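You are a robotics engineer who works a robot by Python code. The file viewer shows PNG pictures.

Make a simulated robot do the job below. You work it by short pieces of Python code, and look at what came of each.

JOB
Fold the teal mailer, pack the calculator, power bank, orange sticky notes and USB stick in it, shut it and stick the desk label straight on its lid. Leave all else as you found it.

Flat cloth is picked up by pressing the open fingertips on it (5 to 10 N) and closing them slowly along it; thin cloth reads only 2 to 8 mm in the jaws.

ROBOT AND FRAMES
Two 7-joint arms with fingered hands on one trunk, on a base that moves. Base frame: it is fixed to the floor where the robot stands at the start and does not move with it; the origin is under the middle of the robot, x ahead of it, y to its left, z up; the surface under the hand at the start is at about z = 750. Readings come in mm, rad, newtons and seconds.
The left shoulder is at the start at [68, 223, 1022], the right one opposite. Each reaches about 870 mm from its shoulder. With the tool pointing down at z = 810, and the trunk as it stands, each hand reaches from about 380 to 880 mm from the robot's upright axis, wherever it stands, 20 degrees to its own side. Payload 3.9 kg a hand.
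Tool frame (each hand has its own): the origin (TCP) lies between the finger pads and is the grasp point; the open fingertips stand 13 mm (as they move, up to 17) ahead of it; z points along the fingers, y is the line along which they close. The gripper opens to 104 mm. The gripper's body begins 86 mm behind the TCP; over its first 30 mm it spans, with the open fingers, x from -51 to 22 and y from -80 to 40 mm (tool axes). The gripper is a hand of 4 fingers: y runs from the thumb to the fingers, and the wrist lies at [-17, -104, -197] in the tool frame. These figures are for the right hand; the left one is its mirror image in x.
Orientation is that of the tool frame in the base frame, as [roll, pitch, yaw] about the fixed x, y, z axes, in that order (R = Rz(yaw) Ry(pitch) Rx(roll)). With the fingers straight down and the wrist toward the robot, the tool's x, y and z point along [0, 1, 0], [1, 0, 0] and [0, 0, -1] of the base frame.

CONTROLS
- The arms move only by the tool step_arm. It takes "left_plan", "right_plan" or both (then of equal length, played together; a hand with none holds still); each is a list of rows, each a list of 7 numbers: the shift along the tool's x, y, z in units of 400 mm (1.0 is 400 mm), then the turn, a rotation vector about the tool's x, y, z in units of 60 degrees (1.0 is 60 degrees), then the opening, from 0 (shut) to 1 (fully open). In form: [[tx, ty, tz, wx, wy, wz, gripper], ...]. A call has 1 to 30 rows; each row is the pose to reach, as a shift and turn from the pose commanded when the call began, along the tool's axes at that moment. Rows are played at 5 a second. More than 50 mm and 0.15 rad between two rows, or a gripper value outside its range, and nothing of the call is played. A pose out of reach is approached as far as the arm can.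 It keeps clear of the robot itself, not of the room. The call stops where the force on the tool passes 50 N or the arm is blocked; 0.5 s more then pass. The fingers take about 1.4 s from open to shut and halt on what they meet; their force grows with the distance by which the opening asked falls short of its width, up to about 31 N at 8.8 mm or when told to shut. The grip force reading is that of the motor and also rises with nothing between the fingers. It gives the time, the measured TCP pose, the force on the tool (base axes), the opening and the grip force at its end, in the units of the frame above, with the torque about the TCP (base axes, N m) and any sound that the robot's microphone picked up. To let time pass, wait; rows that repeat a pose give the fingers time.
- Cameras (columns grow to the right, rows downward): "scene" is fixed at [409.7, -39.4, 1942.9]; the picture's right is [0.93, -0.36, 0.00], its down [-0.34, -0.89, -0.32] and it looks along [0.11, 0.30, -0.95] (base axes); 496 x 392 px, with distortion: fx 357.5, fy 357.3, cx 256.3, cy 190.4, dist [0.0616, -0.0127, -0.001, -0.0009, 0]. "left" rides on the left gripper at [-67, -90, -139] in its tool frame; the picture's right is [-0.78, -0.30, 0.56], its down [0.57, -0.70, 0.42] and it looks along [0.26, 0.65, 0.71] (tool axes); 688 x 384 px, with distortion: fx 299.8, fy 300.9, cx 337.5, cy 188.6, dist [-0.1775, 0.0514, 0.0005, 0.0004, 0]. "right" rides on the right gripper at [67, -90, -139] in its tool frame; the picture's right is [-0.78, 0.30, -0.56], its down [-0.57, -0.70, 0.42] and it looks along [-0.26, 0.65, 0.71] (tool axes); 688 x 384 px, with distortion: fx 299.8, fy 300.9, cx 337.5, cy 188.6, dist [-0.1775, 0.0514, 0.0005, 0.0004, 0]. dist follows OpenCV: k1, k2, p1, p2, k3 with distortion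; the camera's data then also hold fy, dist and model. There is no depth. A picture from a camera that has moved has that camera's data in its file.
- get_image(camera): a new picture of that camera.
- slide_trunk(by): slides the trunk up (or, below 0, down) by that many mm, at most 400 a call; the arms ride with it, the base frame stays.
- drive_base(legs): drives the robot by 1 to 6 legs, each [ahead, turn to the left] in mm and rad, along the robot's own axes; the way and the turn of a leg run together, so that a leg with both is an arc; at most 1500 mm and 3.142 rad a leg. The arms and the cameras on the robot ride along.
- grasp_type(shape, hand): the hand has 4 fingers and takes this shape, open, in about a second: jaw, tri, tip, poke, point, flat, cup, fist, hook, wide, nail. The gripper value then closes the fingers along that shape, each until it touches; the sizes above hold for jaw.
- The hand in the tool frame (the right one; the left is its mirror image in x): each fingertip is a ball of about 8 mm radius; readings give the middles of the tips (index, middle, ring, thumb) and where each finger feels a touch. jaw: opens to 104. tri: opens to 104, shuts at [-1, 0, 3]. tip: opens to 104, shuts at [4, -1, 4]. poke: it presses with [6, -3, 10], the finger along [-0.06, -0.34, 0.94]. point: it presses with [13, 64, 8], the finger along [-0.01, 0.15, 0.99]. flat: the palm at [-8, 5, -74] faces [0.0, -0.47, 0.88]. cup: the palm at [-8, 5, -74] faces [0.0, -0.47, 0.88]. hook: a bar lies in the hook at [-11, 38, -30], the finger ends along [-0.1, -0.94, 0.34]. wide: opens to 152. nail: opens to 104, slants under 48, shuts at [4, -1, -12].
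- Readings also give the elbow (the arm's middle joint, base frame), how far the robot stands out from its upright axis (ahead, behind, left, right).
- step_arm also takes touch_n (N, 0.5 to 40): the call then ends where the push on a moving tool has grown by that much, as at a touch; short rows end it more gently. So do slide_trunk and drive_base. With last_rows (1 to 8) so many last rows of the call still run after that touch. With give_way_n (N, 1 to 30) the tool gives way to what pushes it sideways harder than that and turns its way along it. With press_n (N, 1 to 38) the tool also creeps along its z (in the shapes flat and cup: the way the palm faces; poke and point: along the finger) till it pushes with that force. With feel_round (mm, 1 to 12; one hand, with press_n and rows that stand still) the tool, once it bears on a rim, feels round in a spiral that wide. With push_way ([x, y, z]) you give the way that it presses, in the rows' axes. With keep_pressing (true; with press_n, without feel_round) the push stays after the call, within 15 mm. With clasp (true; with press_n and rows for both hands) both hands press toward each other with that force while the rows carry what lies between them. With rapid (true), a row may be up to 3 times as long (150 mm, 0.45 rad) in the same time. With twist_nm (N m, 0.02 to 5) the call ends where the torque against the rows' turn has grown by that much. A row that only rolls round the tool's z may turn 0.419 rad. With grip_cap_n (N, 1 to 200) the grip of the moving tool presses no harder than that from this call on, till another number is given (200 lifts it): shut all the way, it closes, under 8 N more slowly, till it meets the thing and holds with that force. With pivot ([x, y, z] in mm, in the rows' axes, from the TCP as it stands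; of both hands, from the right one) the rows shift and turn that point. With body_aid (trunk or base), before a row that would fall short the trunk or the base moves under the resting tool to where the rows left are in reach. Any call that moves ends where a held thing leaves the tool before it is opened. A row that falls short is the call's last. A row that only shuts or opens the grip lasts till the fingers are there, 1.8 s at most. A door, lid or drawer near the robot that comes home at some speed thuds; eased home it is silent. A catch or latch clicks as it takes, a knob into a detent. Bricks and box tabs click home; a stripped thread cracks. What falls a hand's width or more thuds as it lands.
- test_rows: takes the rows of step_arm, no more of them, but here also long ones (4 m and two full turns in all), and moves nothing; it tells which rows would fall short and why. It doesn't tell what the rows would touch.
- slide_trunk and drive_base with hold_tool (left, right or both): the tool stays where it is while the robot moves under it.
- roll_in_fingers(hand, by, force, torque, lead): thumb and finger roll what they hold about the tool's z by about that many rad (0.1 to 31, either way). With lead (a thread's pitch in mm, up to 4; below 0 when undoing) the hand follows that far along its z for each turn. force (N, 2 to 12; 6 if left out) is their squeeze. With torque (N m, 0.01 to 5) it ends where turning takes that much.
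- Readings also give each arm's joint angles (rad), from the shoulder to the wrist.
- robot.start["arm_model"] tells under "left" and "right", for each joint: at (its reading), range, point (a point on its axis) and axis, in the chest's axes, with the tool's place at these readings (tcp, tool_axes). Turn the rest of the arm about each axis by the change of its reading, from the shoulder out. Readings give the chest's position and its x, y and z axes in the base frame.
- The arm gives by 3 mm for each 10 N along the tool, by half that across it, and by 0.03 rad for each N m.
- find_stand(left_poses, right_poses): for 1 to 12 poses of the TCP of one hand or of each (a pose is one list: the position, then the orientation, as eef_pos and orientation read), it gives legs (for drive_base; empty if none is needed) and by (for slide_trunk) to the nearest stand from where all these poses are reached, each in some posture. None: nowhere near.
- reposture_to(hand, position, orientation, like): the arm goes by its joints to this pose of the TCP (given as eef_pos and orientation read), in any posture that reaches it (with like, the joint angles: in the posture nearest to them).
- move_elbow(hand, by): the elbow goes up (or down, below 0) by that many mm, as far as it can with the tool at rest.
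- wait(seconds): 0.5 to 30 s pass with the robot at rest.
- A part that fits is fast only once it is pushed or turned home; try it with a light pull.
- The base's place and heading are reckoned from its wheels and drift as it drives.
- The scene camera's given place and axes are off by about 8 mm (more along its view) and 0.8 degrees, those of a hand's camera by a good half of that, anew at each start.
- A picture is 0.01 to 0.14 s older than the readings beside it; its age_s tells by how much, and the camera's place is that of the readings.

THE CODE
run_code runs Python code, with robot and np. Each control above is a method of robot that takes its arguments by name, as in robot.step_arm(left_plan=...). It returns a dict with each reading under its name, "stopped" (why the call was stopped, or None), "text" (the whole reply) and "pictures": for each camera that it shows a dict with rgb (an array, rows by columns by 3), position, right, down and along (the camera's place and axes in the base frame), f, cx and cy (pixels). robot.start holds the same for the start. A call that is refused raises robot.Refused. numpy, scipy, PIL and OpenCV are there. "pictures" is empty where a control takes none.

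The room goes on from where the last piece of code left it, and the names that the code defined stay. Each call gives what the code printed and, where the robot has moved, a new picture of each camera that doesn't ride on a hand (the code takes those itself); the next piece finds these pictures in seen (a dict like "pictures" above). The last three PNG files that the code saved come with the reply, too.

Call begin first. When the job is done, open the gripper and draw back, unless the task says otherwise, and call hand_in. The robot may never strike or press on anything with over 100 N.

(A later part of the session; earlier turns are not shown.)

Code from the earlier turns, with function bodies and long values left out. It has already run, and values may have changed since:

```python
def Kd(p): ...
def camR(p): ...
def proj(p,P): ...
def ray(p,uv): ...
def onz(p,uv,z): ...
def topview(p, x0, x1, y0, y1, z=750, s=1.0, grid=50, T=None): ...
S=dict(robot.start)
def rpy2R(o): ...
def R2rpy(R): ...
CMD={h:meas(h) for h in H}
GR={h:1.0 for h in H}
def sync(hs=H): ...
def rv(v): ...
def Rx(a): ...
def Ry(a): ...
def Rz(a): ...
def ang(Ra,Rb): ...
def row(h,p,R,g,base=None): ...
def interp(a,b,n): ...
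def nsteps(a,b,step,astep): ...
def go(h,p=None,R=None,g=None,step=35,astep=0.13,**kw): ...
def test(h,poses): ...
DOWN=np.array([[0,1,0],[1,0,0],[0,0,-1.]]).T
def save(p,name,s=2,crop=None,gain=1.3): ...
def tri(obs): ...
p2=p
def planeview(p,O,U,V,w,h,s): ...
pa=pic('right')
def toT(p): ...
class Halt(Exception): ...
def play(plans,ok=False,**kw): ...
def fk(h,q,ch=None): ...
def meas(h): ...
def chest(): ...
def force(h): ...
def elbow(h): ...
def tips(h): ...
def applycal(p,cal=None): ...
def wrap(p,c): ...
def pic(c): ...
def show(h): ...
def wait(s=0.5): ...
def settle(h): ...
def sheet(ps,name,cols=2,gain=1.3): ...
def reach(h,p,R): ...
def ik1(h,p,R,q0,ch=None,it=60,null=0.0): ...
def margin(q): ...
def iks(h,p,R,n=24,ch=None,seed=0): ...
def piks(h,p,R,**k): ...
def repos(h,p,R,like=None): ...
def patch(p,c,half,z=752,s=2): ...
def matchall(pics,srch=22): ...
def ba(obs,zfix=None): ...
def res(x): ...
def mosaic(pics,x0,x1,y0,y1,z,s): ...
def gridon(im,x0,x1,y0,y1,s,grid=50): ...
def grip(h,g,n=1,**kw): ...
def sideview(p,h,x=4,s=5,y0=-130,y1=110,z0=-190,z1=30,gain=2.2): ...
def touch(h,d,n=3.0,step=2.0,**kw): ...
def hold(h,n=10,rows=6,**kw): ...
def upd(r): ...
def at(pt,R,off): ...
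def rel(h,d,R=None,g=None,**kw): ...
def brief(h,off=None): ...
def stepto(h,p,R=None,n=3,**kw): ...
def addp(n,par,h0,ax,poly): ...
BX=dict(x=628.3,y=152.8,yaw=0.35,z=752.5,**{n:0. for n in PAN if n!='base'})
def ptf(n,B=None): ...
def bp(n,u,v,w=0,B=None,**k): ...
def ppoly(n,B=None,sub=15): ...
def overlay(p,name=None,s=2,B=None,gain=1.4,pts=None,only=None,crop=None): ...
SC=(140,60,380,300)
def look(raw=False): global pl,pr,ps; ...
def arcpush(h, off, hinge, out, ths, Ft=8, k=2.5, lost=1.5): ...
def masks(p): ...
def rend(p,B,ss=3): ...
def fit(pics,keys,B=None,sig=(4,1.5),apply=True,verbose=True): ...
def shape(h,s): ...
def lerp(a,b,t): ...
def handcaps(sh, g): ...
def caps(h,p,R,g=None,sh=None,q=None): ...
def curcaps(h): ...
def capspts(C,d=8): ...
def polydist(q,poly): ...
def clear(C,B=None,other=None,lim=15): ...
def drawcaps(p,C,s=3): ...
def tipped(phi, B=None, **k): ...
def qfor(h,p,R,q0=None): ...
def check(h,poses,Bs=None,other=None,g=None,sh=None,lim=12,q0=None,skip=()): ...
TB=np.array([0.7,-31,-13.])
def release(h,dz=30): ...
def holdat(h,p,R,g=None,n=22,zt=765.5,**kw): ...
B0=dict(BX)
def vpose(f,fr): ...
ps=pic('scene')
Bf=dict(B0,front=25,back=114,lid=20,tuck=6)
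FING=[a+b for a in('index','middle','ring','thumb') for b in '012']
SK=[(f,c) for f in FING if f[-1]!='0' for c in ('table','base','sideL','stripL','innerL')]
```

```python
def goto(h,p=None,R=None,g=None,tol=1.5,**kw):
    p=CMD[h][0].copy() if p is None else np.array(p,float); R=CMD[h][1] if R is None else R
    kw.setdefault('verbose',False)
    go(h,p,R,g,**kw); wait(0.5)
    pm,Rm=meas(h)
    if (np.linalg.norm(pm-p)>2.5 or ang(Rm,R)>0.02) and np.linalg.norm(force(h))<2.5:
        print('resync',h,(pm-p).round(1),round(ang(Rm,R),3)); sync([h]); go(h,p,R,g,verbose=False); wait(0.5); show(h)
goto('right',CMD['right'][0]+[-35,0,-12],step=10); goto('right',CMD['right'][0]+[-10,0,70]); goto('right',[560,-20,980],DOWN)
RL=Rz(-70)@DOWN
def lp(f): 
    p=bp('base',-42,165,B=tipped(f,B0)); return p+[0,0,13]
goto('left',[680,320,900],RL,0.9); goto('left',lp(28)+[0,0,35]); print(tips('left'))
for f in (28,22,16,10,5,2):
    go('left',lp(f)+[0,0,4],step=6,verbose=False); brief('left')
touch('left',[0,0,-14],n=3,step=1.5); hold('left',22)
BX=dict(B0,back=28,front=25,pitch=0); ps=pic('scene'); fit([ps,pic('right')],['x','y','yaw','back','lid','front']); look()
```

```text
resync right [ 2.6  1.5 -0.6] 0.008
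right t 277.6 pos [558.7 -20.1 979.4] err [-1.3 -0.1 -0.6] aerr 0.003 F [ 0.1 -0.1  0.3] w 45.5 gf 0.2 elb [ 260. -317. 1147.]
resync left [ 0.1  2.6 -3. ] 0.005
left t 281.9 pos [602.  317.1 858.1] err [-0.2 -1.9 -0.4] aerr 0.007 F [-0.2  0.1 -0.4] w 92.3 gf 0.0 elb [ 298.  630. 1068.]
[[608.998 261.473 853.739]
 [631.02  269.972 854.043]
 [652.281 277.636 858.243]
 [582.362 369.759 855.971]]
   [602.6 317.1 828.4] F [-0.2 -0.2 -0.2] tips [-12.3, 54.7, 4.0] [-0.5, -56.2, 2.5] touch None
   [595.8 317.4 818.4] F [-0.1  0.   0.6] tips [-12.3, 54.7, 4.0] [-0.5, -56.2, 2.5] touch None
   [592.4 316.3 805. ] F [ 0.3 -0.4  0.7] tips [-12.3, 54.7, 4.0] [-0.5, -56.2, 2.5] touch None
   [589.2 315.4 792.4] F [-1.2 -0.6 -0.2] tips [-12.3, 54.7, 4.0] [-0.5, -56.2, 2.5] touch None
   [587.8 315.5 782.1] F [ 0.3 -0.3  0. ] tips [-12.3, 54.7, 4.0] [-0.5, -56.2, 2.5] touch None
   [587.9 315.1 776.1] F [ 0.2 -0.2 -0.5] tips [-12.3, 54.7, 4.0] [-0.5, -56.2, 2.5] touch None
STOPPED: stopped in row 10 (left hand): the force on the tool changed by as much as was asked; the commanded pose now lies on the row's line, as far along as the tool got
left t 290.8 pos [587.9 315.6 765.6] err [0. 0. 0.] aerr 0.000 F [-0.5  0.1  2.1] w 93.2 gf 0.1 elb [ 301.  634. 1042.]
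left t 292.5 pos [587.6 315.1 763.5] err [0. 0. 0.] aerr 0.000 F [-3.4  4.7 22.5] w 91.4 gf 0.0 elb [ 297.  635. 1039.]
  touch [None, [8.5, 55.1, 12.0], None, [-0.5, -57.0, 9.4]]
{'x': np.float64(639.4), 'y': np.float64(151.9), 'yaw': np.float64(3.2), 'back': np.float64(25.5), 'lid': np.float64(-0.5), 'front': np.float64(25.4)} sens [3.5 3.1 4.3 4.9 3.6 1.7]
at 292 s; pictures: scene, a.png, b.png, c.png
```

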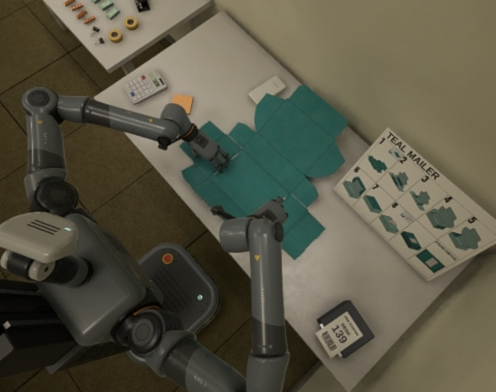

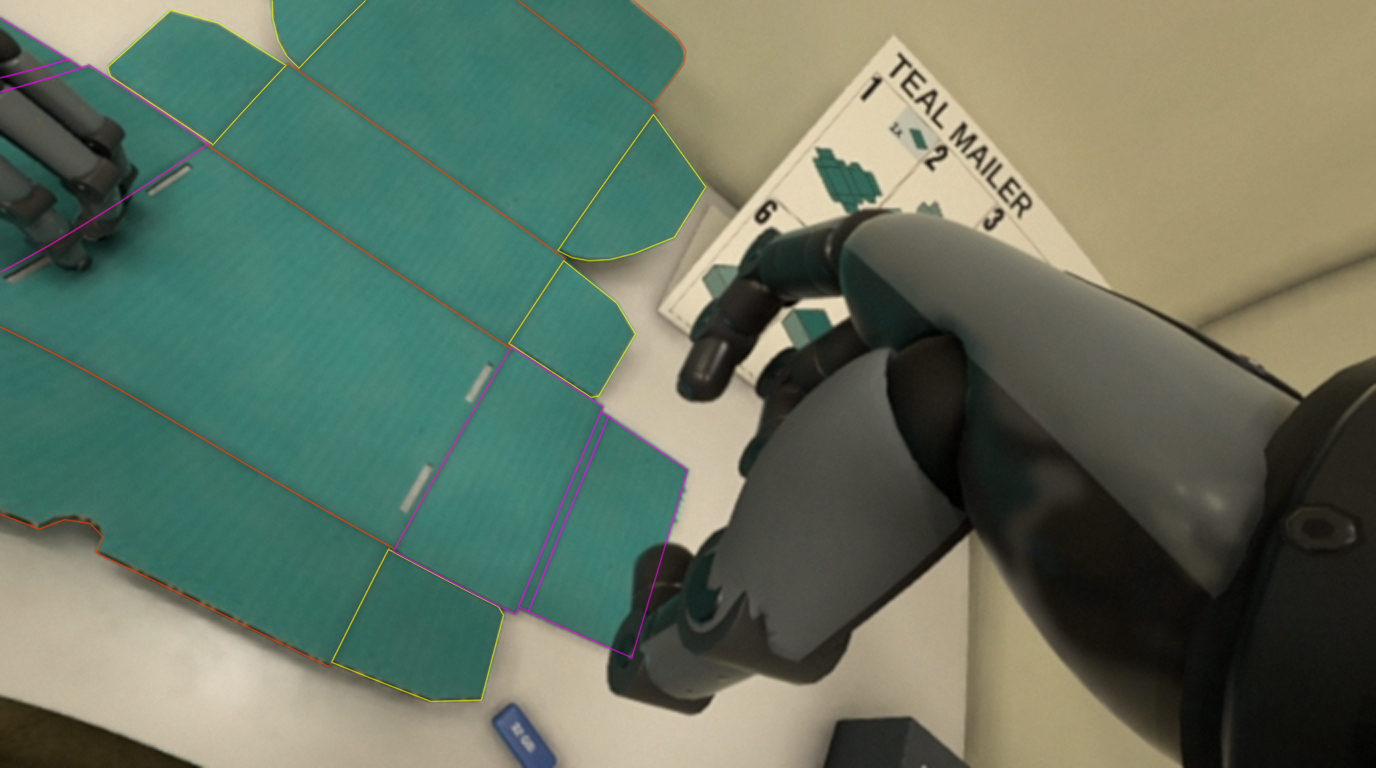

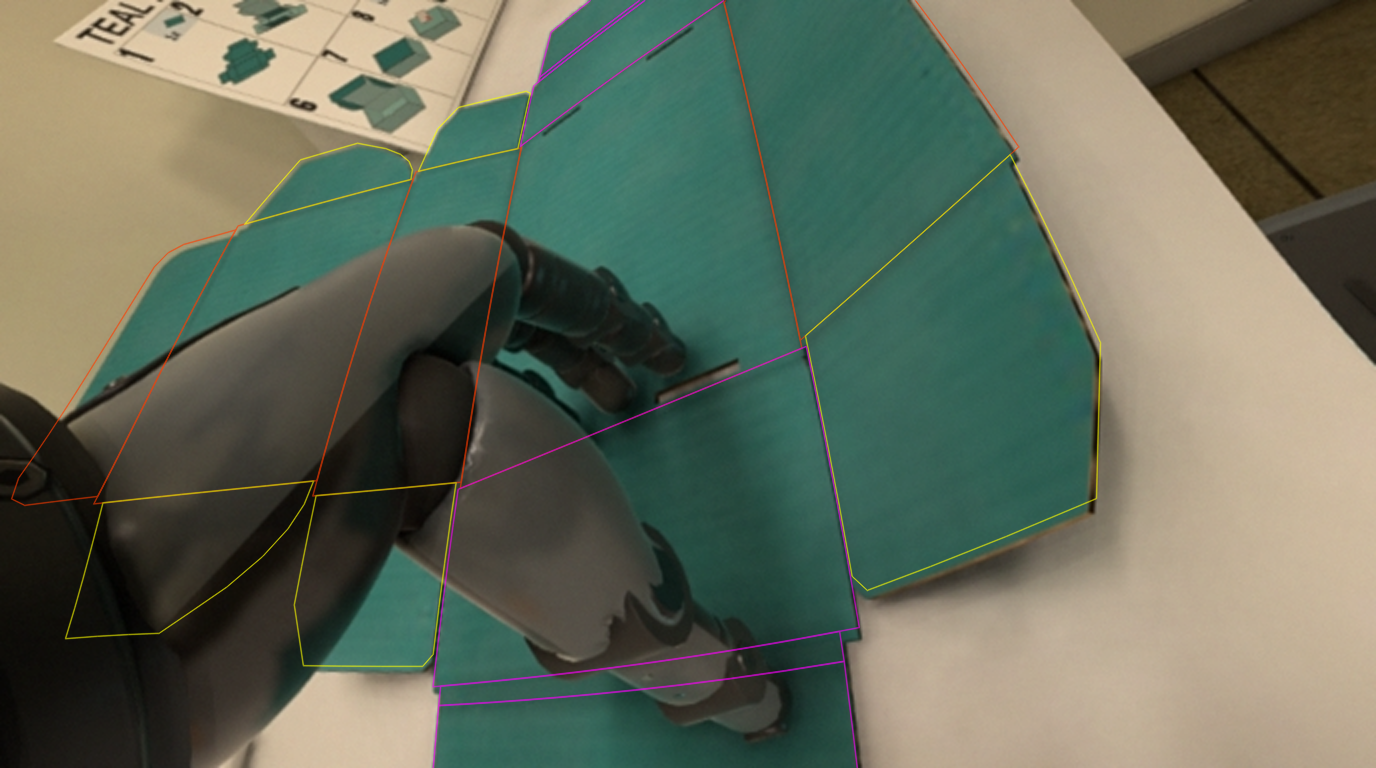

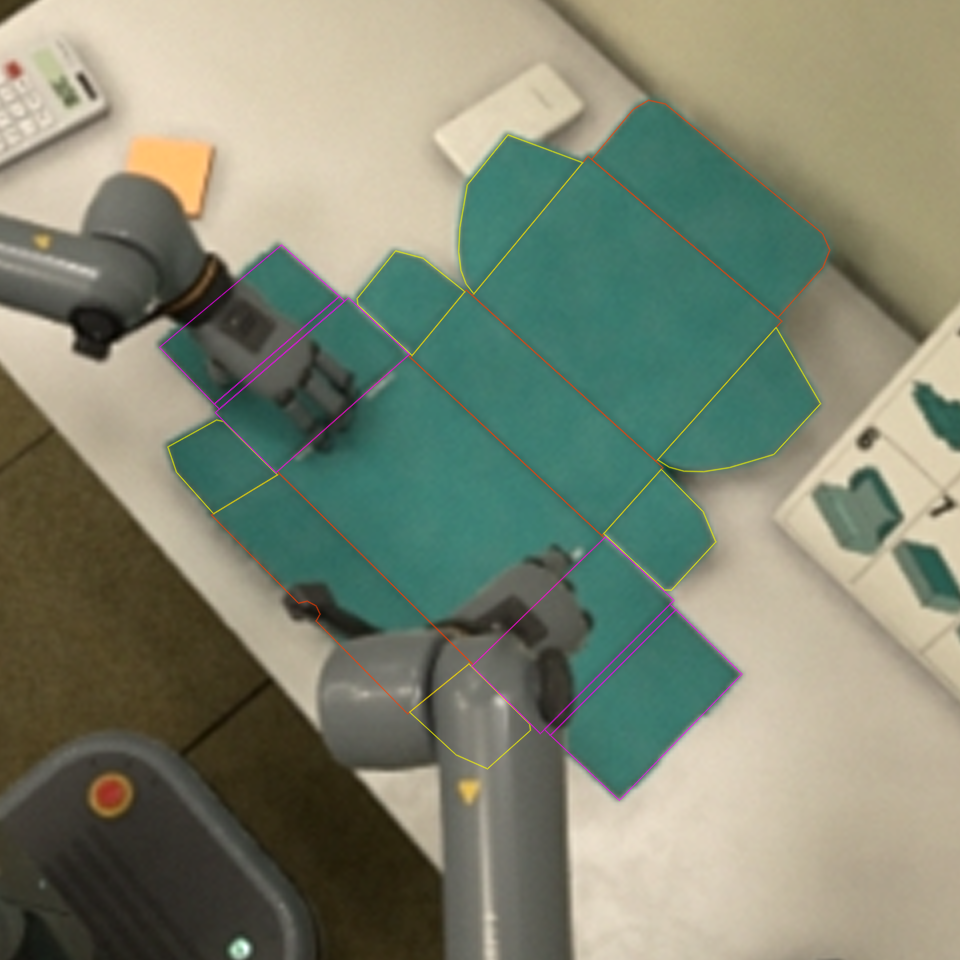

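```python
B0=dict(BX); B0['lid']=0
IB=np.array([10,30,-12.])
def lidstate(b):
    k=np.clip((b-25)/25,0,1); return dict(B0,back=b,lid=18*k,tuck=5*k)
def lpose(b,tilt,v=20):
    R=Rz(3)@Ry(tilt)@DOWN; return at(bp('tuck',380,v,-11,B=lidstate(b)),R,IB),R
cp,cR=chest(); 
_chest=chest
def withchest(d):
    global chest
    chest=(lambda:(_chest()[0]+np.array(d,float),_chest()[1])) if d is not None else _chest
withchest([100,0,40])
seq=[(25,0),(35,-5),(50,-15),(65,-25),(80,-30),(95,-35),(105,-35),(114,-35)]
qL,_=qfor('left',*meas('left')); print(qL)
check('right',[lpose(*s) for s in seq],[lidstate(s[0]) for s in seq],caps('left',*meas('left'),q=qL),g=0.44,lim=25)
withchest(None)
```

```text
[ 0.808  1.617 -1.192  2.466  1.455 -0.552 -0.241]
0 [965. 181. 857.] ik 0 m 0.26 [(-5, 'middle0', 'tuck'), (-5, 'middle1', 'tuck'), (1, 'index2', 'tuck'), (1, 'ring0', 'tuck'), (2, 'ring1', 'tuck'), (6, 'index1', 'tuck'), (7, 'thumb2', 'lid')]
1 [925. 178. 924.] ik 0 m 0.66 [(-8, 'middle0', 'tuck'), (-8, 'middle1', 'tuck'), (-2, 'ring0', 'tuck'), (-2, 'ring1', 'tuck'), (1, 'index2', 'tuck'), (11, 'index1', 'tuck'), (13, 'middle2', 'tuck')]
2 [833. 173. 995.] ik 0 m 0.92 [(-9, 'middle0', 'tuck'), (-8, 'middle1', 'tuck'), (-4, 'ring0', 'tuck'), (-3, 'ring1', 'tuck'), (1, 'index2', 'tuck'), (13, 'middle2', 'tuck'), (17, 'index1', 'tuck')]
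3 [ 764.  169. 1018.] ik 0 m 0.60 [(-7, 'middle0', 'tuck'), (-7, 'middle1', 'tuck'), (-3, 'ring0', 'tuck'), (-3, 'ring1', 'tuck'), (1, 'index2', 'tuck'), (12, 'middle2', 'tuck'), (16, 'ring2', 'tuck')]
4 [ 689.  165. 1024.] ik 0 m 0.32 [(-9, 'middle1', 'tuck'), (-4, 'middle0', 'tuck'), (-2, 'ring1', 'tuck'), (-1, 'ring0', 'tuck'), (1, 'index2', 'tuck'), (11, 'middle2', 'tuck'), (13, 'ring2', 'tuck')]
5 [ 615.  161. 1009.] ik 0 m 0.09 [(-8, 'middle1', 'tuck'), (-1, 'middle0', 'tuck'), (-1, 'ring1', 'tuck'), (1, 'index2', 'tuck'), (2, 'ring0', 'tuck'), (8, 'middle2', 'tuck'), (11, 'ring2', 'tuck')]
6 [568. 158. 990.] ik 0 m 0.00 [(-5, 'middle1', 'tuck'), (1, 'index2', 'tuck'), (1, 'ring1', 'tuck'), (3, 'middle0', 'tuck'), (6, 'middle2', 'tuck'), (6, 'ring0', 'tuck'), (9, 'ring2', 'tuck')]
7 [528. 156. 965.] ik 29 m 0.00 [(-4, 'middle1', 'tuck'), (1, 'index2', 'tuck'), (3, 'ring1', 'tuck'), (4, 'middle2', 'tuck'), (5, 'middle0', 'tuck'), (9, 'ring0', 'tuck'), (9, 'ring2', 'tuck')]
at 292 s; pictures: none, as the robot has not moved
```

```python
_hc=handcaps
def handcaps(sh,g):
    C=_hc(sh,g)
    if sh=='hook':
        C=[c for c in C if c[0][:-1] not in('index','middle','ring','thumb')]
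        for n,P,rs in [('index',[[12,36,-76],[11,66,-41],[10,54,-20],[10,34,-16]],[10,9.5,8.5]),('middle',[[-11,38,-74],[-11,68,-37],[-11,57,-15],[-11,38,-10]],[10,9.5,8.5]),('ring',[[-34,35,-77],[-34,65,-41],[-33,53,-19],[-33,32,-15]],[10,9.5,8.5]),('thumb',[[6,-23,-92],[28,8,-70],[40,30,-55],[50,47,-42]],[16,10.5,9])]:
            C+=[(n+str(i),np.array(P[i],float),np.array(P[i+1],float),rs[i]) for i in range(3)]
    return C
IB=np.array([10,34,-16.])
def lpose(b,tilt,v=10):
    R=Rz(3)@Ry(tilt)@DOWN; return at(bp('tuck',381,v,-11,B=lidstate(b)),R,IB),R
withchest([70,0,40])
seq=[(25,-5),(35,-10),(50,-20),(65,-25),(80,-25),(95,-25),(105,-25),(114,-25)]
qL,_=qfor('left',*meas('left')); print(qL)
check('right',[lpose(*s) for s in seq],[lidstate(s[0]) for s in seq],caps('left',*meas('left'),q=qL),sh='hook',lim=25)
withchest(None)
```

```text
[ 0.852  1.541 -1.185  2.364  1.528 -0.595 -0.297]
0 [964. 171. 850.] ik 40 m 0.00 [(0, 'index2', 'tuck'), (0, 'ring2', 'tuck'), (1, 'thumb2', 'tuck'), (2, 'index1', 'tuck'), (2, 'ring1', 'tuck'), (7, 'middle1', 'tuck'), (7, 'middle2', 'tuck')]
1 [924. 168. 918.] ik 0 m 0.66 [(0, 'index2', 'tuck'), (0, 'ring2', 'tuck'), (1, 'thumb2', 'tuck'), (6, 'ring1', 'tuck'), (7, 'index1', 'tuck'), (7, 'middle2', 'tuck'), (11, 'middle1', 'tuck')]
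2 [833. 163. 989.] ik 0 m 0.80 [(-1, 'ring2', 'tuck'), (0, 'index2', 'tuck'), (4, 'thumb2', 'tuck'), (7, 'middle2', 'tuck'), (10, 'thumb1', 'tuck'), (12, 'ring1', 'tuck'), (13, 'index1', 'tuck')]
3 [ 763.  159. 1014.] ik 0 m 0.68 [(-2, 'ring2', 'tuck'), (0, 'index2', 'tuck'), (5, 'thumb2', 'tuck'), (6, 'middle2', 'tuck'), (9, 'thumb1', 'tuck'), (14, 'ring1', 'tuck'), (15, 'index1', 'tuck')]
4 [ 686.  155. 1021.] ik 0 m 0.42 [(-2, 'ring2', 'tuck'), (0, 'index2', 'tuck'), (5, 'middle2', 'tuck'), (9, 'thumb2', 'tuck'), (10, 'thumb1', 'tuck'), (17, 'ring1', 'tuck'), (18, 'index1', 'tuck')]
5 [ 609.  150. 1008.] ik 0 m 0.20 [(-2, 'ring2', 'tuck'), (0, 'index2', 'tuck'), (4, 'middle2', 'tuck'), (13, 'thumb1', 'tuck'), (13, 'thumb2', 'tuck'), (18, 'ring1', 'tuck'), (19, 'index1', 'tuck')]
6 [561. 148. 989.] ik 0 m 0.07 [(-2, 'ring2', 'tuck'), (0, 'index2', 'tuck'), (2, 'middle2', 'tuck'), (16, 'thumb1', 'tuck'), (16, 'thumb2', 'tuck'), (18, 'ring1', 'tuck'), (19, 'index1', 'tuck')]
7 [521. 145. 964.] ik 14 m 0.00 [(-2, 'ring2', 'tuck'), (0, 'index2', 'tuck'), (1, 'middle2', 'tuck'), (18, 'ring1', 'tuck'), (19, 'index1', 'tuck'), (19, 'thumb1', 'tuck'), (19, 'thumb2', 'tuck')]
at 292 s; pictures: none, as the robot has not moved
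```

```python
def drag(h,d,dyaw=0,n=12,rows=10):
    sync([h]); p,R=CMD[h]
    play({h:interp((p,R,GR[h]),(p+np.array([d[0],d[1],0.]),Rz(dyaw)@R,GR[h]),rows)+[(p+np.array([d[0],d[1],0.]),Rz(dyaw)@R,GR[h])]*2},press_n=n,keep_pressing=True); sync([h])
    c=np.array([BX['x'],BX['y'],0])-[p[0],p[1],0]; c=Rz(dyaw)@c+[p[0]+d[0],p[1]+d[1],0]; BX.update(x=c[0],y=c[1],yaw=BX['yaw']+dyaw)
drag('left',[-22,0],-3)
ps=pic('scene'); pr=pic('right'); fit([ps,pr],['x','y','yaw','back']); 
fit([ps],['x','y','yaw'],apply=False);
r=upd(robot.drive_base(legs=[[85,0]],hold_tool='left')); sync(); print(r['stopped'],S['robot x, y, heading']); show('left')
r=upd(robot.slide_trunk(by=40,hold_tool='left')); sync(); print(r['stopped']); show('left')
hold('left',22)
ps=pic('scene'); pr=pic('right'); pl=pic('left'); fit([ps],['x','y','yaw'],apply=False); fit([pr,pl],['x','y','yaw']); look()
```

```text
left t 295.4 pos [569.4 314.2 764.9] err [ 3.8 -0.9  1.4] aerr 0.015 F [ 3.9 -0.5 13.2] w 89.5 gf 0.1 elb [ 289.  638. 1043.]
{'x': np.float64(634.0), 'y': np.float64(152.4), 'yaw': np.float64(4.2), 'back': np.float64(23.8)} sens [3.4 3.2 4.4 5. ]
{'x': np.float64(633.8), 'y': np.float64(153.2), 'yaw': np.float64(4.1)} sens [2.  1.8 2.5]
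None [97.0, 205.0, 0.375]
left t 298.3 pos [566.2 312.9 765.2] err [0. 0. 0.] aerr 0.000 F [ 4.5 -1.8 13.2] w 89.0 gf 0.1 elb [ 315.  658. 1075.]
None
left t 299.6 pos [565.9 313.2 765. ] err [0. 0. 0.] aerr 0.000 F [ 1.6 -0.9 13. ] w 87.3 gf 0.2 elb [ 325.  657. 1094.]
left t 301.2 pos [566.4 312.7 763.6] err [0. 0. 0.] aerr 0.000 F [ 2.5  1.6 22.2] w 86.3 gf 0.0 elb [ 324.  659. 1094.]
  touch [None, [8.4, 55.9, 11.5], None, [-5.0, -57.9, 10.3]]
{'x': np.float64(631.5), 'y': np.float64(154.0), 'yaw': np.float64(4.2)} sens [2.1 1.7 2.3]
{'x': np.float64(632.5), 'y': np.float64(153.3), 'yaw': np.float64(4.4)} sens [6.2 5.2 6.3]
at 304 s; pictures: scene, a.png, b.png, c.png
```

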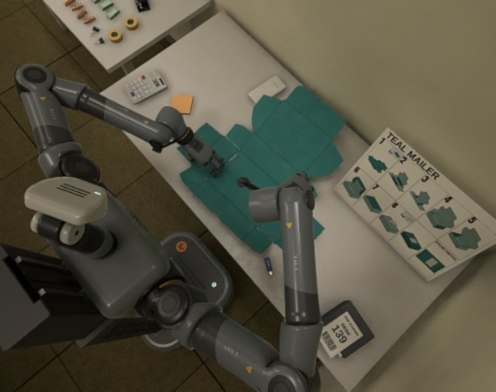

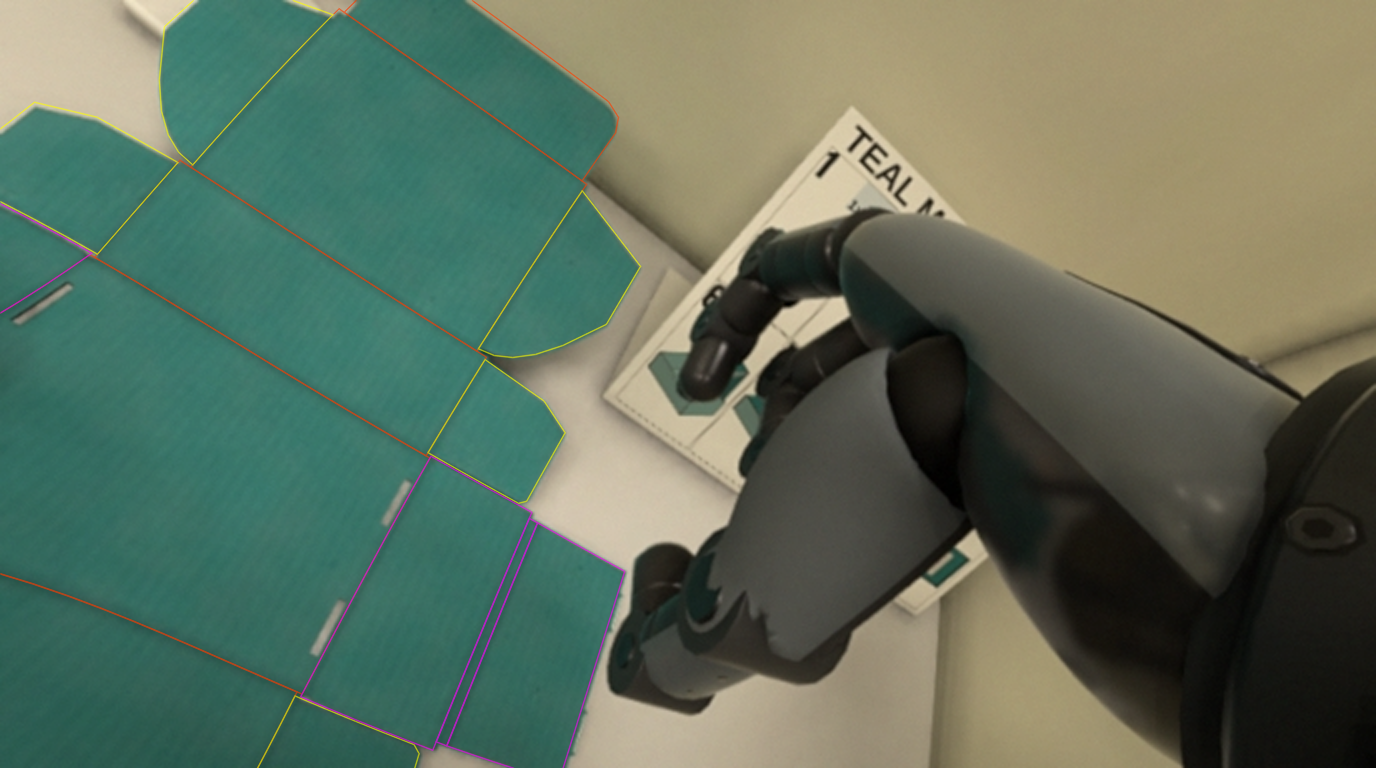

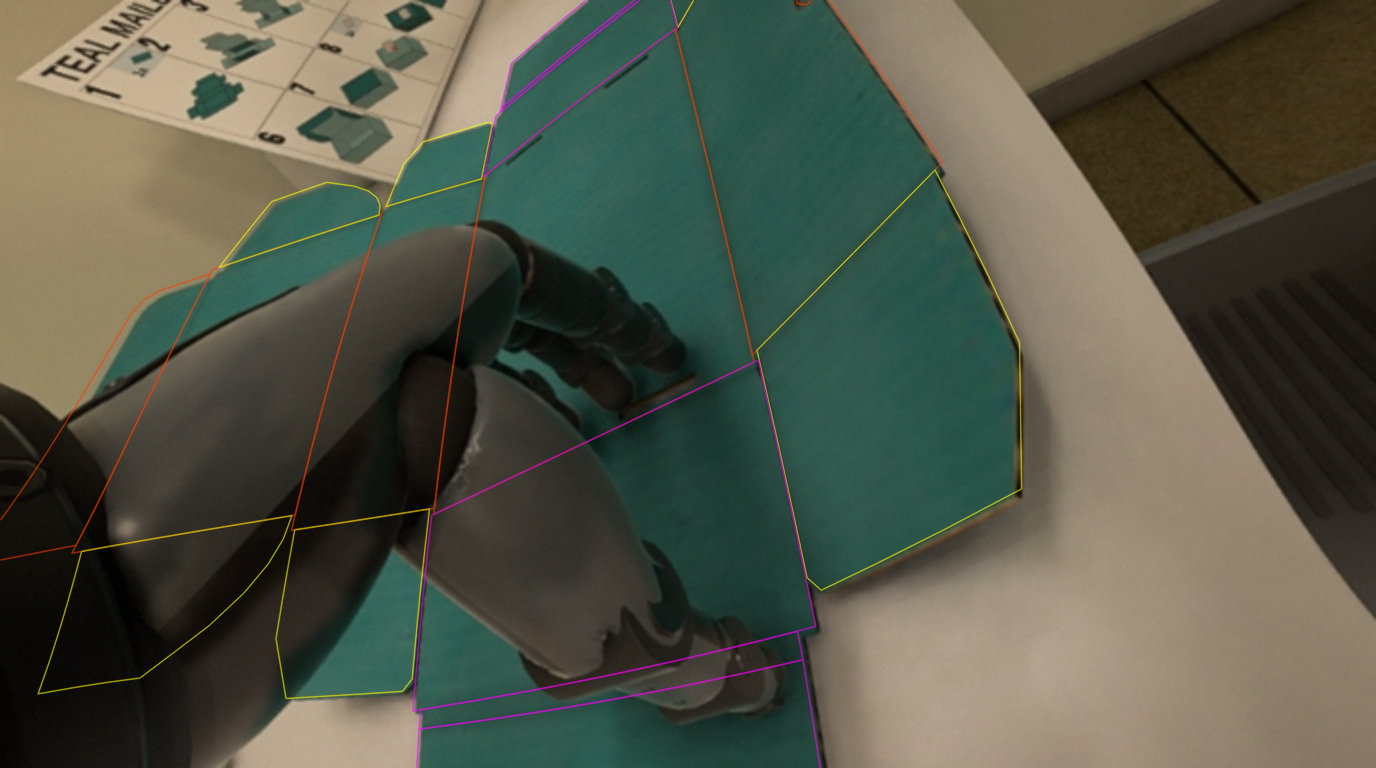

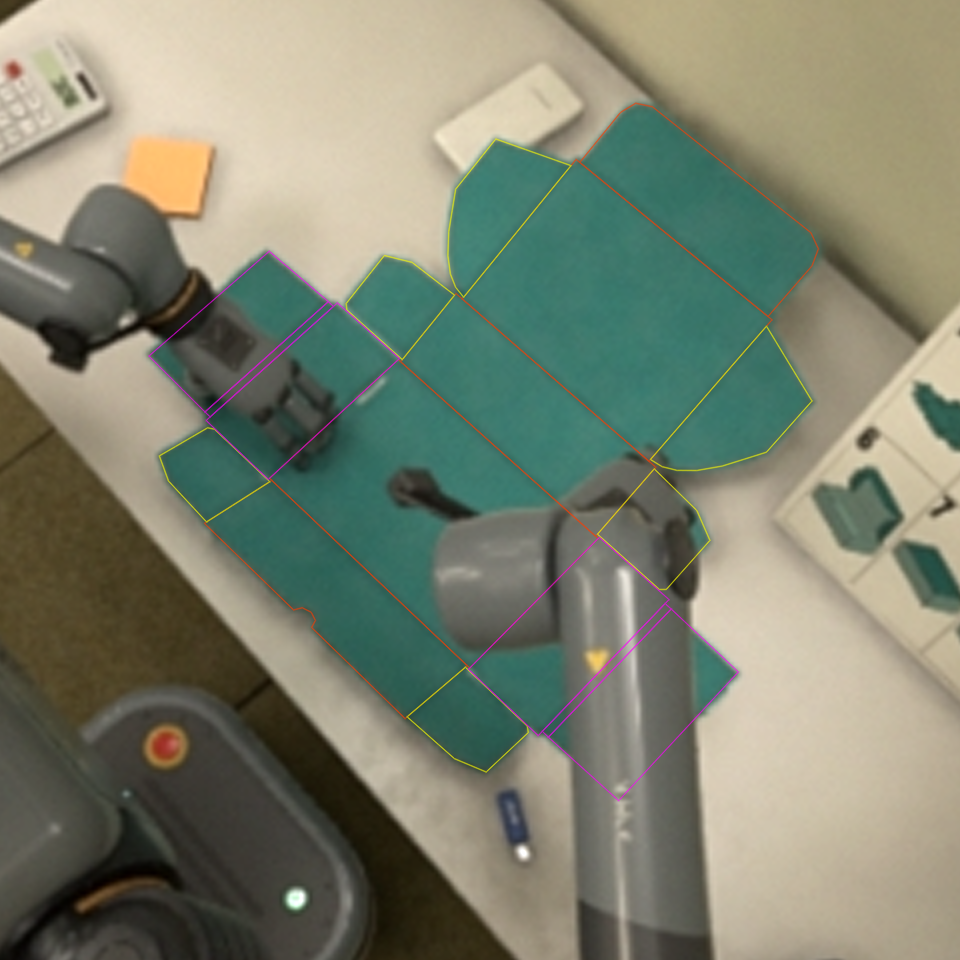

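```python
topview(ps,400,1150,-600,850,z=750,s=1.05).save('a.png')
# room corner line from right camera views
def lineplane(p,uv1,uv2):
    a,b=ray(p,[uv1,uv2]); n=np.cross(a,b); n/=np.linalg.norm(n); return n,n@p['position']
q1=wrap(p2,'right'); q2=wrap(pa,'right')
n1,d1=lineplane(q1,(1030/2.2,228/2.2),(1275/2.2,2/2.2)); n2,d2=lineplane(pr,(1205/2,330/2),(1370/2,328/2))
n3,d3=lineplane(q2,(870/2,197/2),(1085/2,2/2)); n4,d4=lineplane(pr,(1255/2,362/2),(1374/2,326/2))
print(np.linalg.lstsq(np.array([n1[:2],n3[:2],n4[:2]]),np.array([d1,d3,d4])-950*np.array([n1[2],n3[2],n4[2]]),rcond=None)[0],n1,n3,n4)
```

```text
[1095.891 -544.763] [-0.404 -0.915 -0.011] [-0.322 -0.947  0.004] [-0.742 -0.67  -0.041]
at 304 s; pictures: a.png
```

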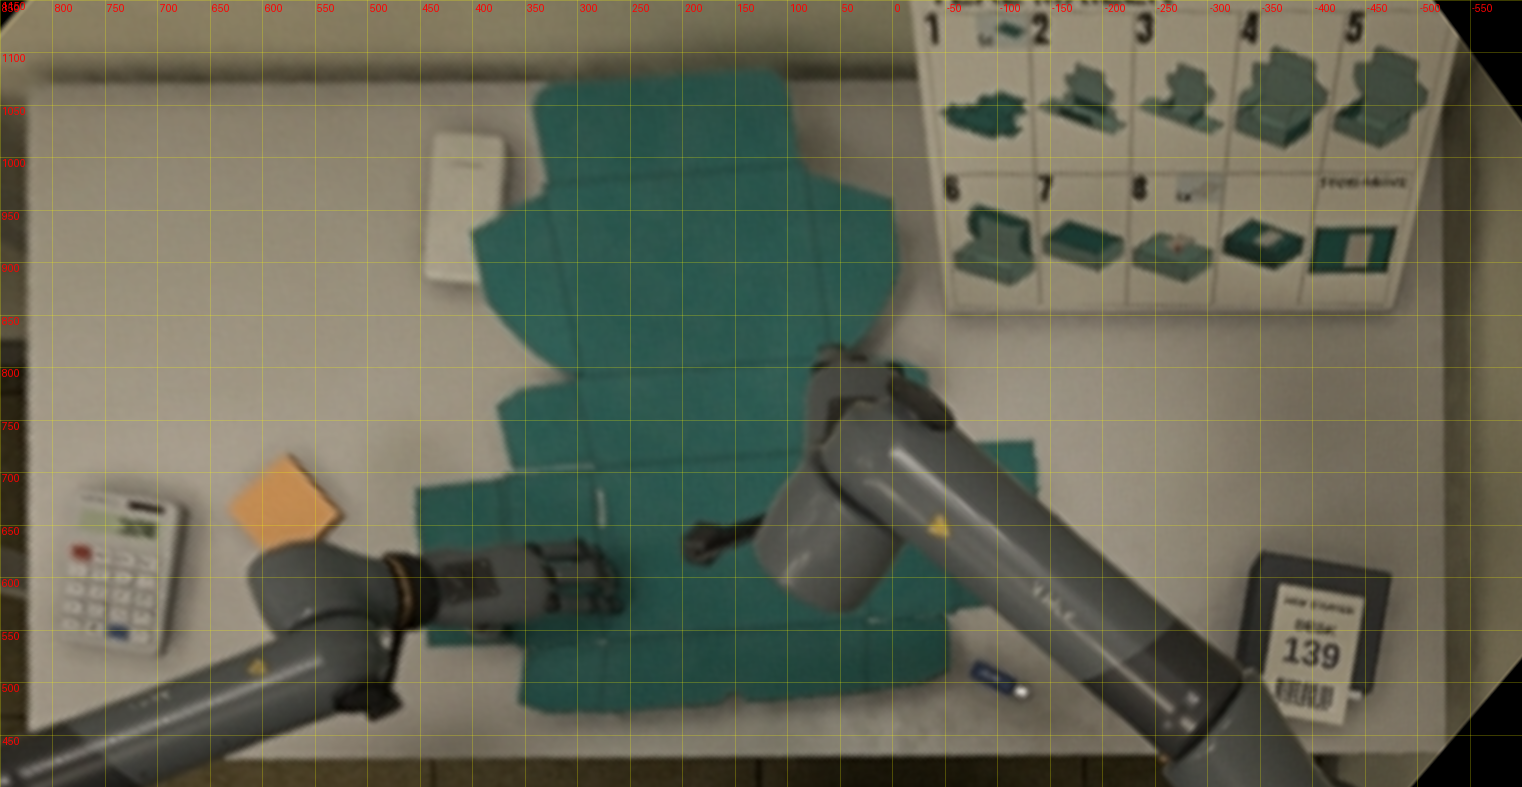

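```python
fit([pr,pl,ps],['x','y','yaw','back','lid','tuck'])
B0=dict(BX)
def lidstate(b):
    k=np.clip((b-B0['back'])/25,0,1); return dict(B0,back=b,lid=B0['lid']+18*k,tuck=B0['tuck']+5*k)
def lpose(b,tilt,v=15):
    R=Rz(4)@Ry(tilt)@DOWN; return at(bp('tuck',381,v,-11,B=lidstate(b)),R,IB),R
shape('right','hook')
p,R=lpose(B0['back'],-8)
way=[(p+[34,0,90],R),(p+[34,0,0],R),(p+[0,0,-6],R)]
check('right',way,BX,curcaps('left'),lim=25); print(test('right',way).split('\n')[0])
```

```text
{'x': np.float64(632.4), 'y': np.float64(153.4), 'yaw': np.float64(4.4), 'back': np.float64(21.9), 'lid': np.float64(0.9), 'tuck': np.float64(-1.0)} sens [ 6.5  5.2  6.7 11.2  8.3  2.7]
0 [996. 184. 926.] ik 152 m 0.00 [(1, 'middle0', 'wall'), (2, 'middle1', 'wall'), (3, 'ring0', 'wall'), (4, 'ring1', 'wall'), (5, 'index0', 'wall'), (6, 'index1', 'wall'), (11, 'middle2', 'wall')]
1 [996. 184. 836.] ik 32 m 0.07 [(1, 'middle0', 'wall'), (2, 'middle1', 'wall'), (3, 'ring0', 'wall'), (4, 'ring1', 'wall'), (5, 'index0', 'wall'), (6, 'index1', 'wall'), (11, 'middle2', 'wall')]
2 [962. 184. 830.] ik 0 m 0.41 [(-3, 'thumb2', 'tuck'), (2, 'index1', 'tuck'), (2, 'ring1', 'tuck'), (6, 'index2', 'tuck'), (6, 'middle0', 'tuck'), (6, 'ring0', 'tuck'), (6, 'ring2', 'tuck')]
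right hand would fall short: row 1, 2 (row 1: joint 4 at its end (1 is at the shoulder); short by 15.0 mm and 0.0 rad; another posture of the arm reaches the last pose; with body_aid the robot looks for a place from which the rows are in reach)
at 308 s; pictures: scene
```

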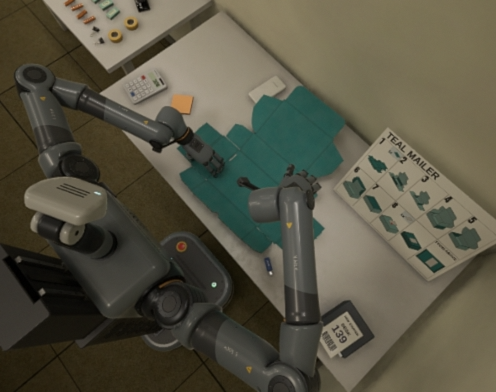

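```python
def lpose(b,tilt,v=-15):
    R=Rz(6)@Ry(tilt)@DOWN; return at(bp('tuck',383,v,-11,B=lidstate(b)),R,IB),R
p,R=lpose(B0['back'],-20)
way=[(p+[-60,0,90],R),(p+[28,0,60],R),(p+[28,0,2],R),(p+[0,0,-4],R)]
check('right',way,BX,curcaps('left'),lim=25); print(test('right',way).split('\n')[0])
```

```text
0 [911. 154. 921.] ik 0 m 0.72 []
1 [999. 154. 891.] ik 0 m 0.54 [(8, 'middle0', 'wall'), (9, 'middle1', 'wall'), (10, 'ring0', 'wall'), (11, 'ring1', 'wall'), (13, 'middle2', 'wall'), (14, 'index0', 'wall'), (14, 'index1', 'wall')]
2 [999. 154. 833.] ik 0 m 0.46 [(8, 'middle0', 'wall'), (9, 'middle1', 'wall'), (10, 'ring0', 'wall'), (11, 'ring1', 'wall'), (11, 'thumb1', 'tuck'), (13, 'index2', 'tuck'), (13, 'middle2', 'wall')]
3 [971. 154. 827.] ik 0 m 0.73 [(-1, 'index1', 'tuck'), (0, 'ring1', 'tuck'), (2, 'index2', 'tuck'), (2, 'thumb2', 'tuck'), (3, 'ring2', 'tuck'), (4, 'middle1', 'tuck'), (8, 'middle2', 'tuck')]
every row is in reach
at 310 s; pictures: scene
```

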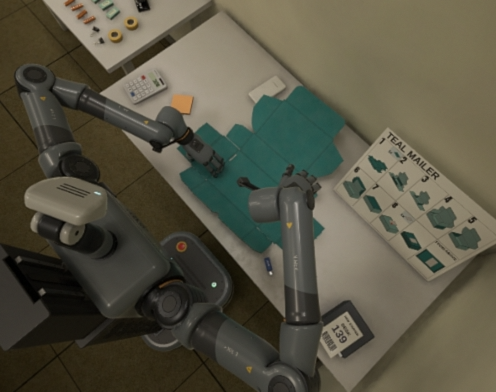

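```python
goto('right',*way[0]); go('right',*way[1],step=12,touch_n=5); go('right',*way[2],step=8,touch_n=5); go('right',*way[3],step=5); wait(0.5); brief('right',IB); look()
```

```text
resync right [ 3.1  0.3 -2. ] 0.003
right t 314.5 pos [910.7 152.9 922.2] err [-0.8 -0.7  1.6] aerr 0.003 F [0.9 0.1 0.4] w 39.8 gf 0.0 elb [ 535. -141. 1131.]
right t 318.7 pos [997.7 155.2 894.2] err [-1.7  1.6  3.6] aerr 0.003 F [-0.4 -0.4  0.1] w 39.8 gf 0.0 elb [ 547.  -62. 1084.]
right t 321.5 pos [996.4 153.8 835.1] err [-3.1  0.2  2.5] aerr 0.003 F [0.2 0.5 0.1] w 39.8 gf 0.1 elb [ 548.  -50. 1056.]
right t 323.2 pos [971.6 152.8 829.7] err [ 0.2 -0.9  3.1] aerr 0.003 F [ 6.7 -0.1  2.1] w 39.8 gf 0.0 elb [ 549.  -81. 1070.]
   [997.3 165.1 856.5] F [ 6.8 -1.5  3. ] tips [11.1, 35.1, -16.8] [50.0, 47.9, -41.1] touch [[13.0, 46.5, -29.6], None, [-34.5, 44.5, -30.7], None]
at 324 s; pictures: scene, a.png, b.png, c.png
```

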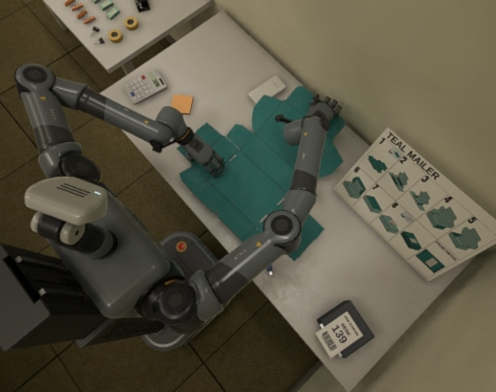

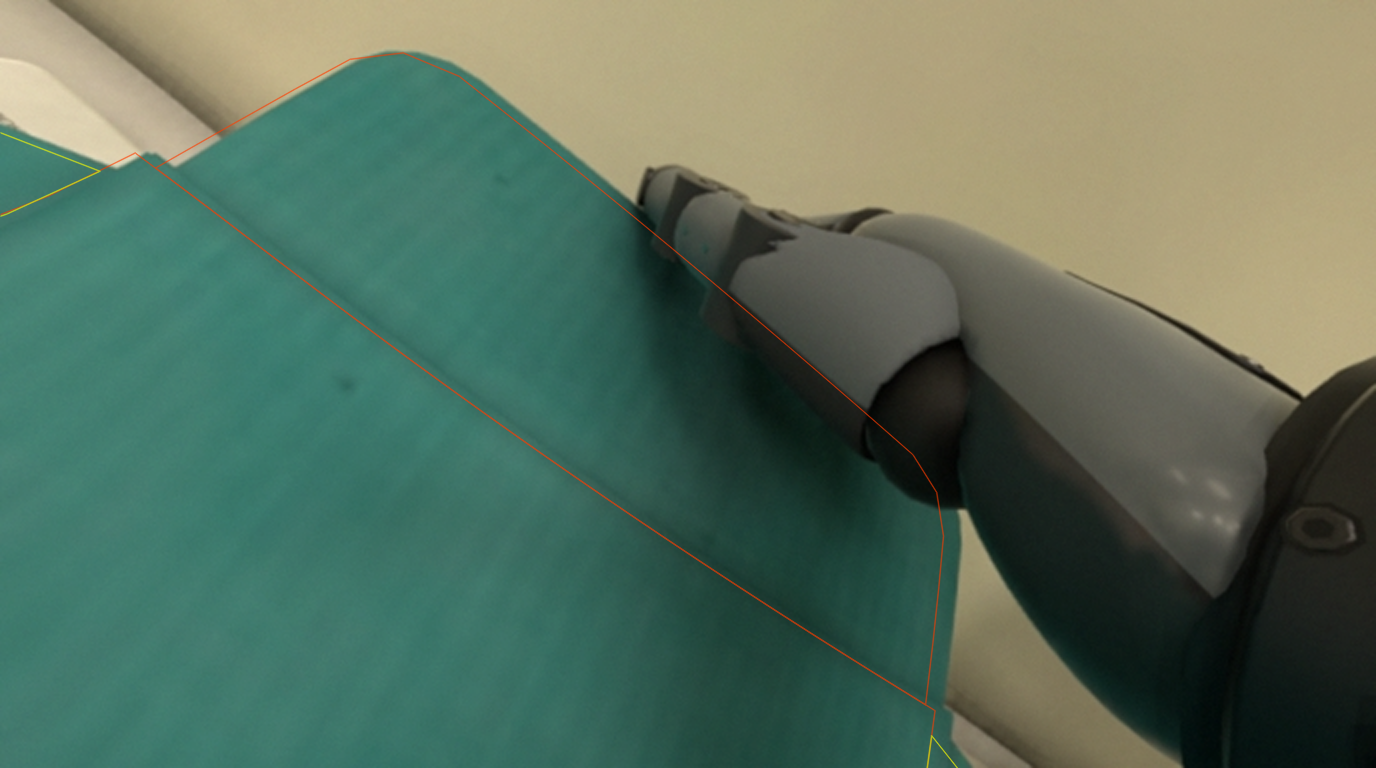

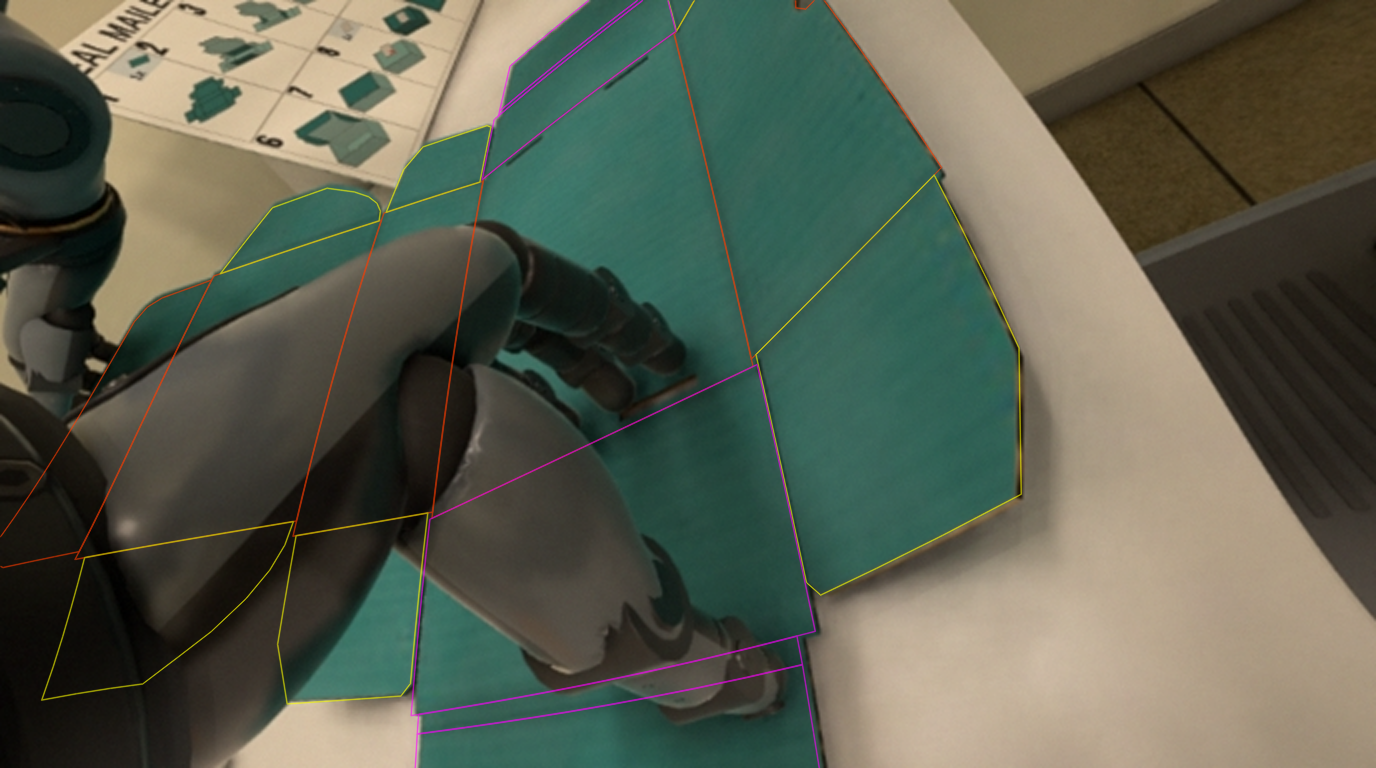

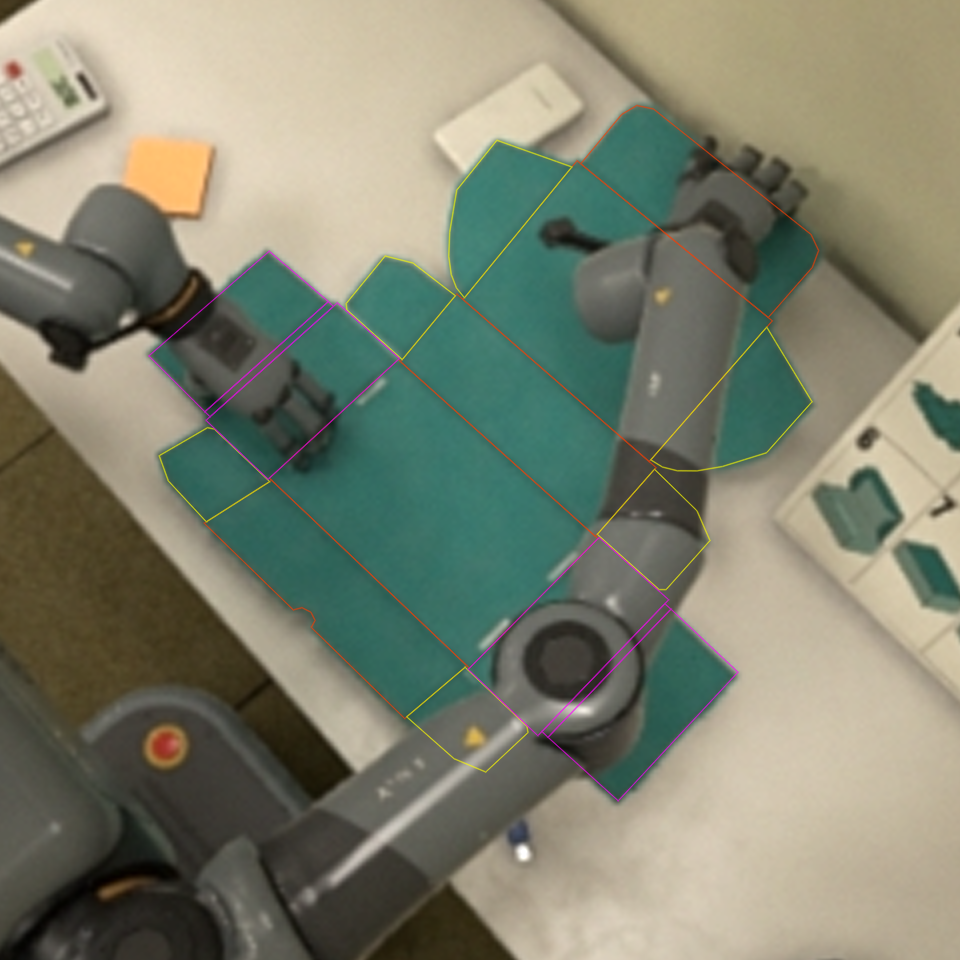

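```python
dr=4.5
def pull(bs,tilt=-20):
    global dr
    for b in bs:
        p,R=lpose(b,tilt); hg=bp('base',81.5,-15,B=B0); e=p+R@IB-hg; e/=np.linalg.norm(e); tn=np.cross(e,Rz(B0['yaw'])@[0,1,0.])
        go('right',p+e*dr,R,step=9,verbose=False); F=force('right')
        print(b,'dr %.1f Fr %.1f Ft %.1f'%(dr,F@e,F@tn),(meas('right')[0]-CMD['right'][0]).round(1),S.get('right_touch'),'L',force('left').round(1))
        if F@e>2: dr+=min(2,(F@e-1)/2)
    BX.update(lidstate(b))
pull([22,23,25,28,32,36,41,46,51,56,61]); 
ps=pic('scene'); pl=pic('left'); fit([ps,pl],['back','lid','tuck']); look()
```

```text
22 dr 4.5 Fr 0.5 Ft 0.6 [-1.8  1.1  2.7] [[11.7, 42.0, -30.7], None, None, None] L [-0.6  1.8 21.7]
23 dr 4.5 Fr -0.4 Ft 0.8 [-2.  -0.7  2.1] None L [-1.1  1.4 21.8]
25 dr 4.5 Fr -0.2 Ft -0.6 [-1.9 -0.6  1. ] None L [ 0.6  1.9 22.8]
28 dr 4.5 Fr -0.7 Ft -0.5 [-2.9  0.   1.7] None L [-0.8  2.7 23.6]
32 dr 4.5 Fr 0.5 Ft -0.8 [-2.   0.4  2.3] [[11.5, 36.6, -25.4], None, None, None] L [-0.1  1.5 22.4]
36 dr 4.5 Fr 0.1 Ft -0.2 [-2.4  0.1  2.5] [[10.7, 31.5, -22.2], None, None, None] L [-0.   2.6 22.8]
41 dr 4.5 Fr 0.2 Ft -0.7 [-1.4  0.2  1.9] [[11.4, 29.2, -21.8], None, None, None] L [-0.6  2.3 23.5]
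46 dr 4.5 Fr 0.5 Ft -1.1 [-2.2  1.2  2. ] [[11.8, 28.3, -20.6], None, None, None] L [-0.   3.  22.6]
51 dr 4.5 Fr 0.3 Ft 0.5 [-2.1  0.9  1.3] [[11.0, 27.4, -19.5], None, None, None] L [ 0.1  2.4 22.8]
56 dr 4.5 Fr -0.0 Ft -1.1 [-2.8  0.2  0.9] [[10.8, 28.2, -19.9], None, None, None] L [-0.6  2.5 23.4]
61 dr 4.5 Fr -0.2 Ft -0.5 [-3.1  1.3  1.8] [[11.0, 27.7, -19.8], None, None, None] L [-0.4  2.5 22. ]
{'back': np.float64(71.6), 'lid': np.float64(4.7), 'tuck': np.float64(2.0)} sens [7.7 5.3 1.4]
at 339 s; pictures: scene, a.png, b.png, c.png
```

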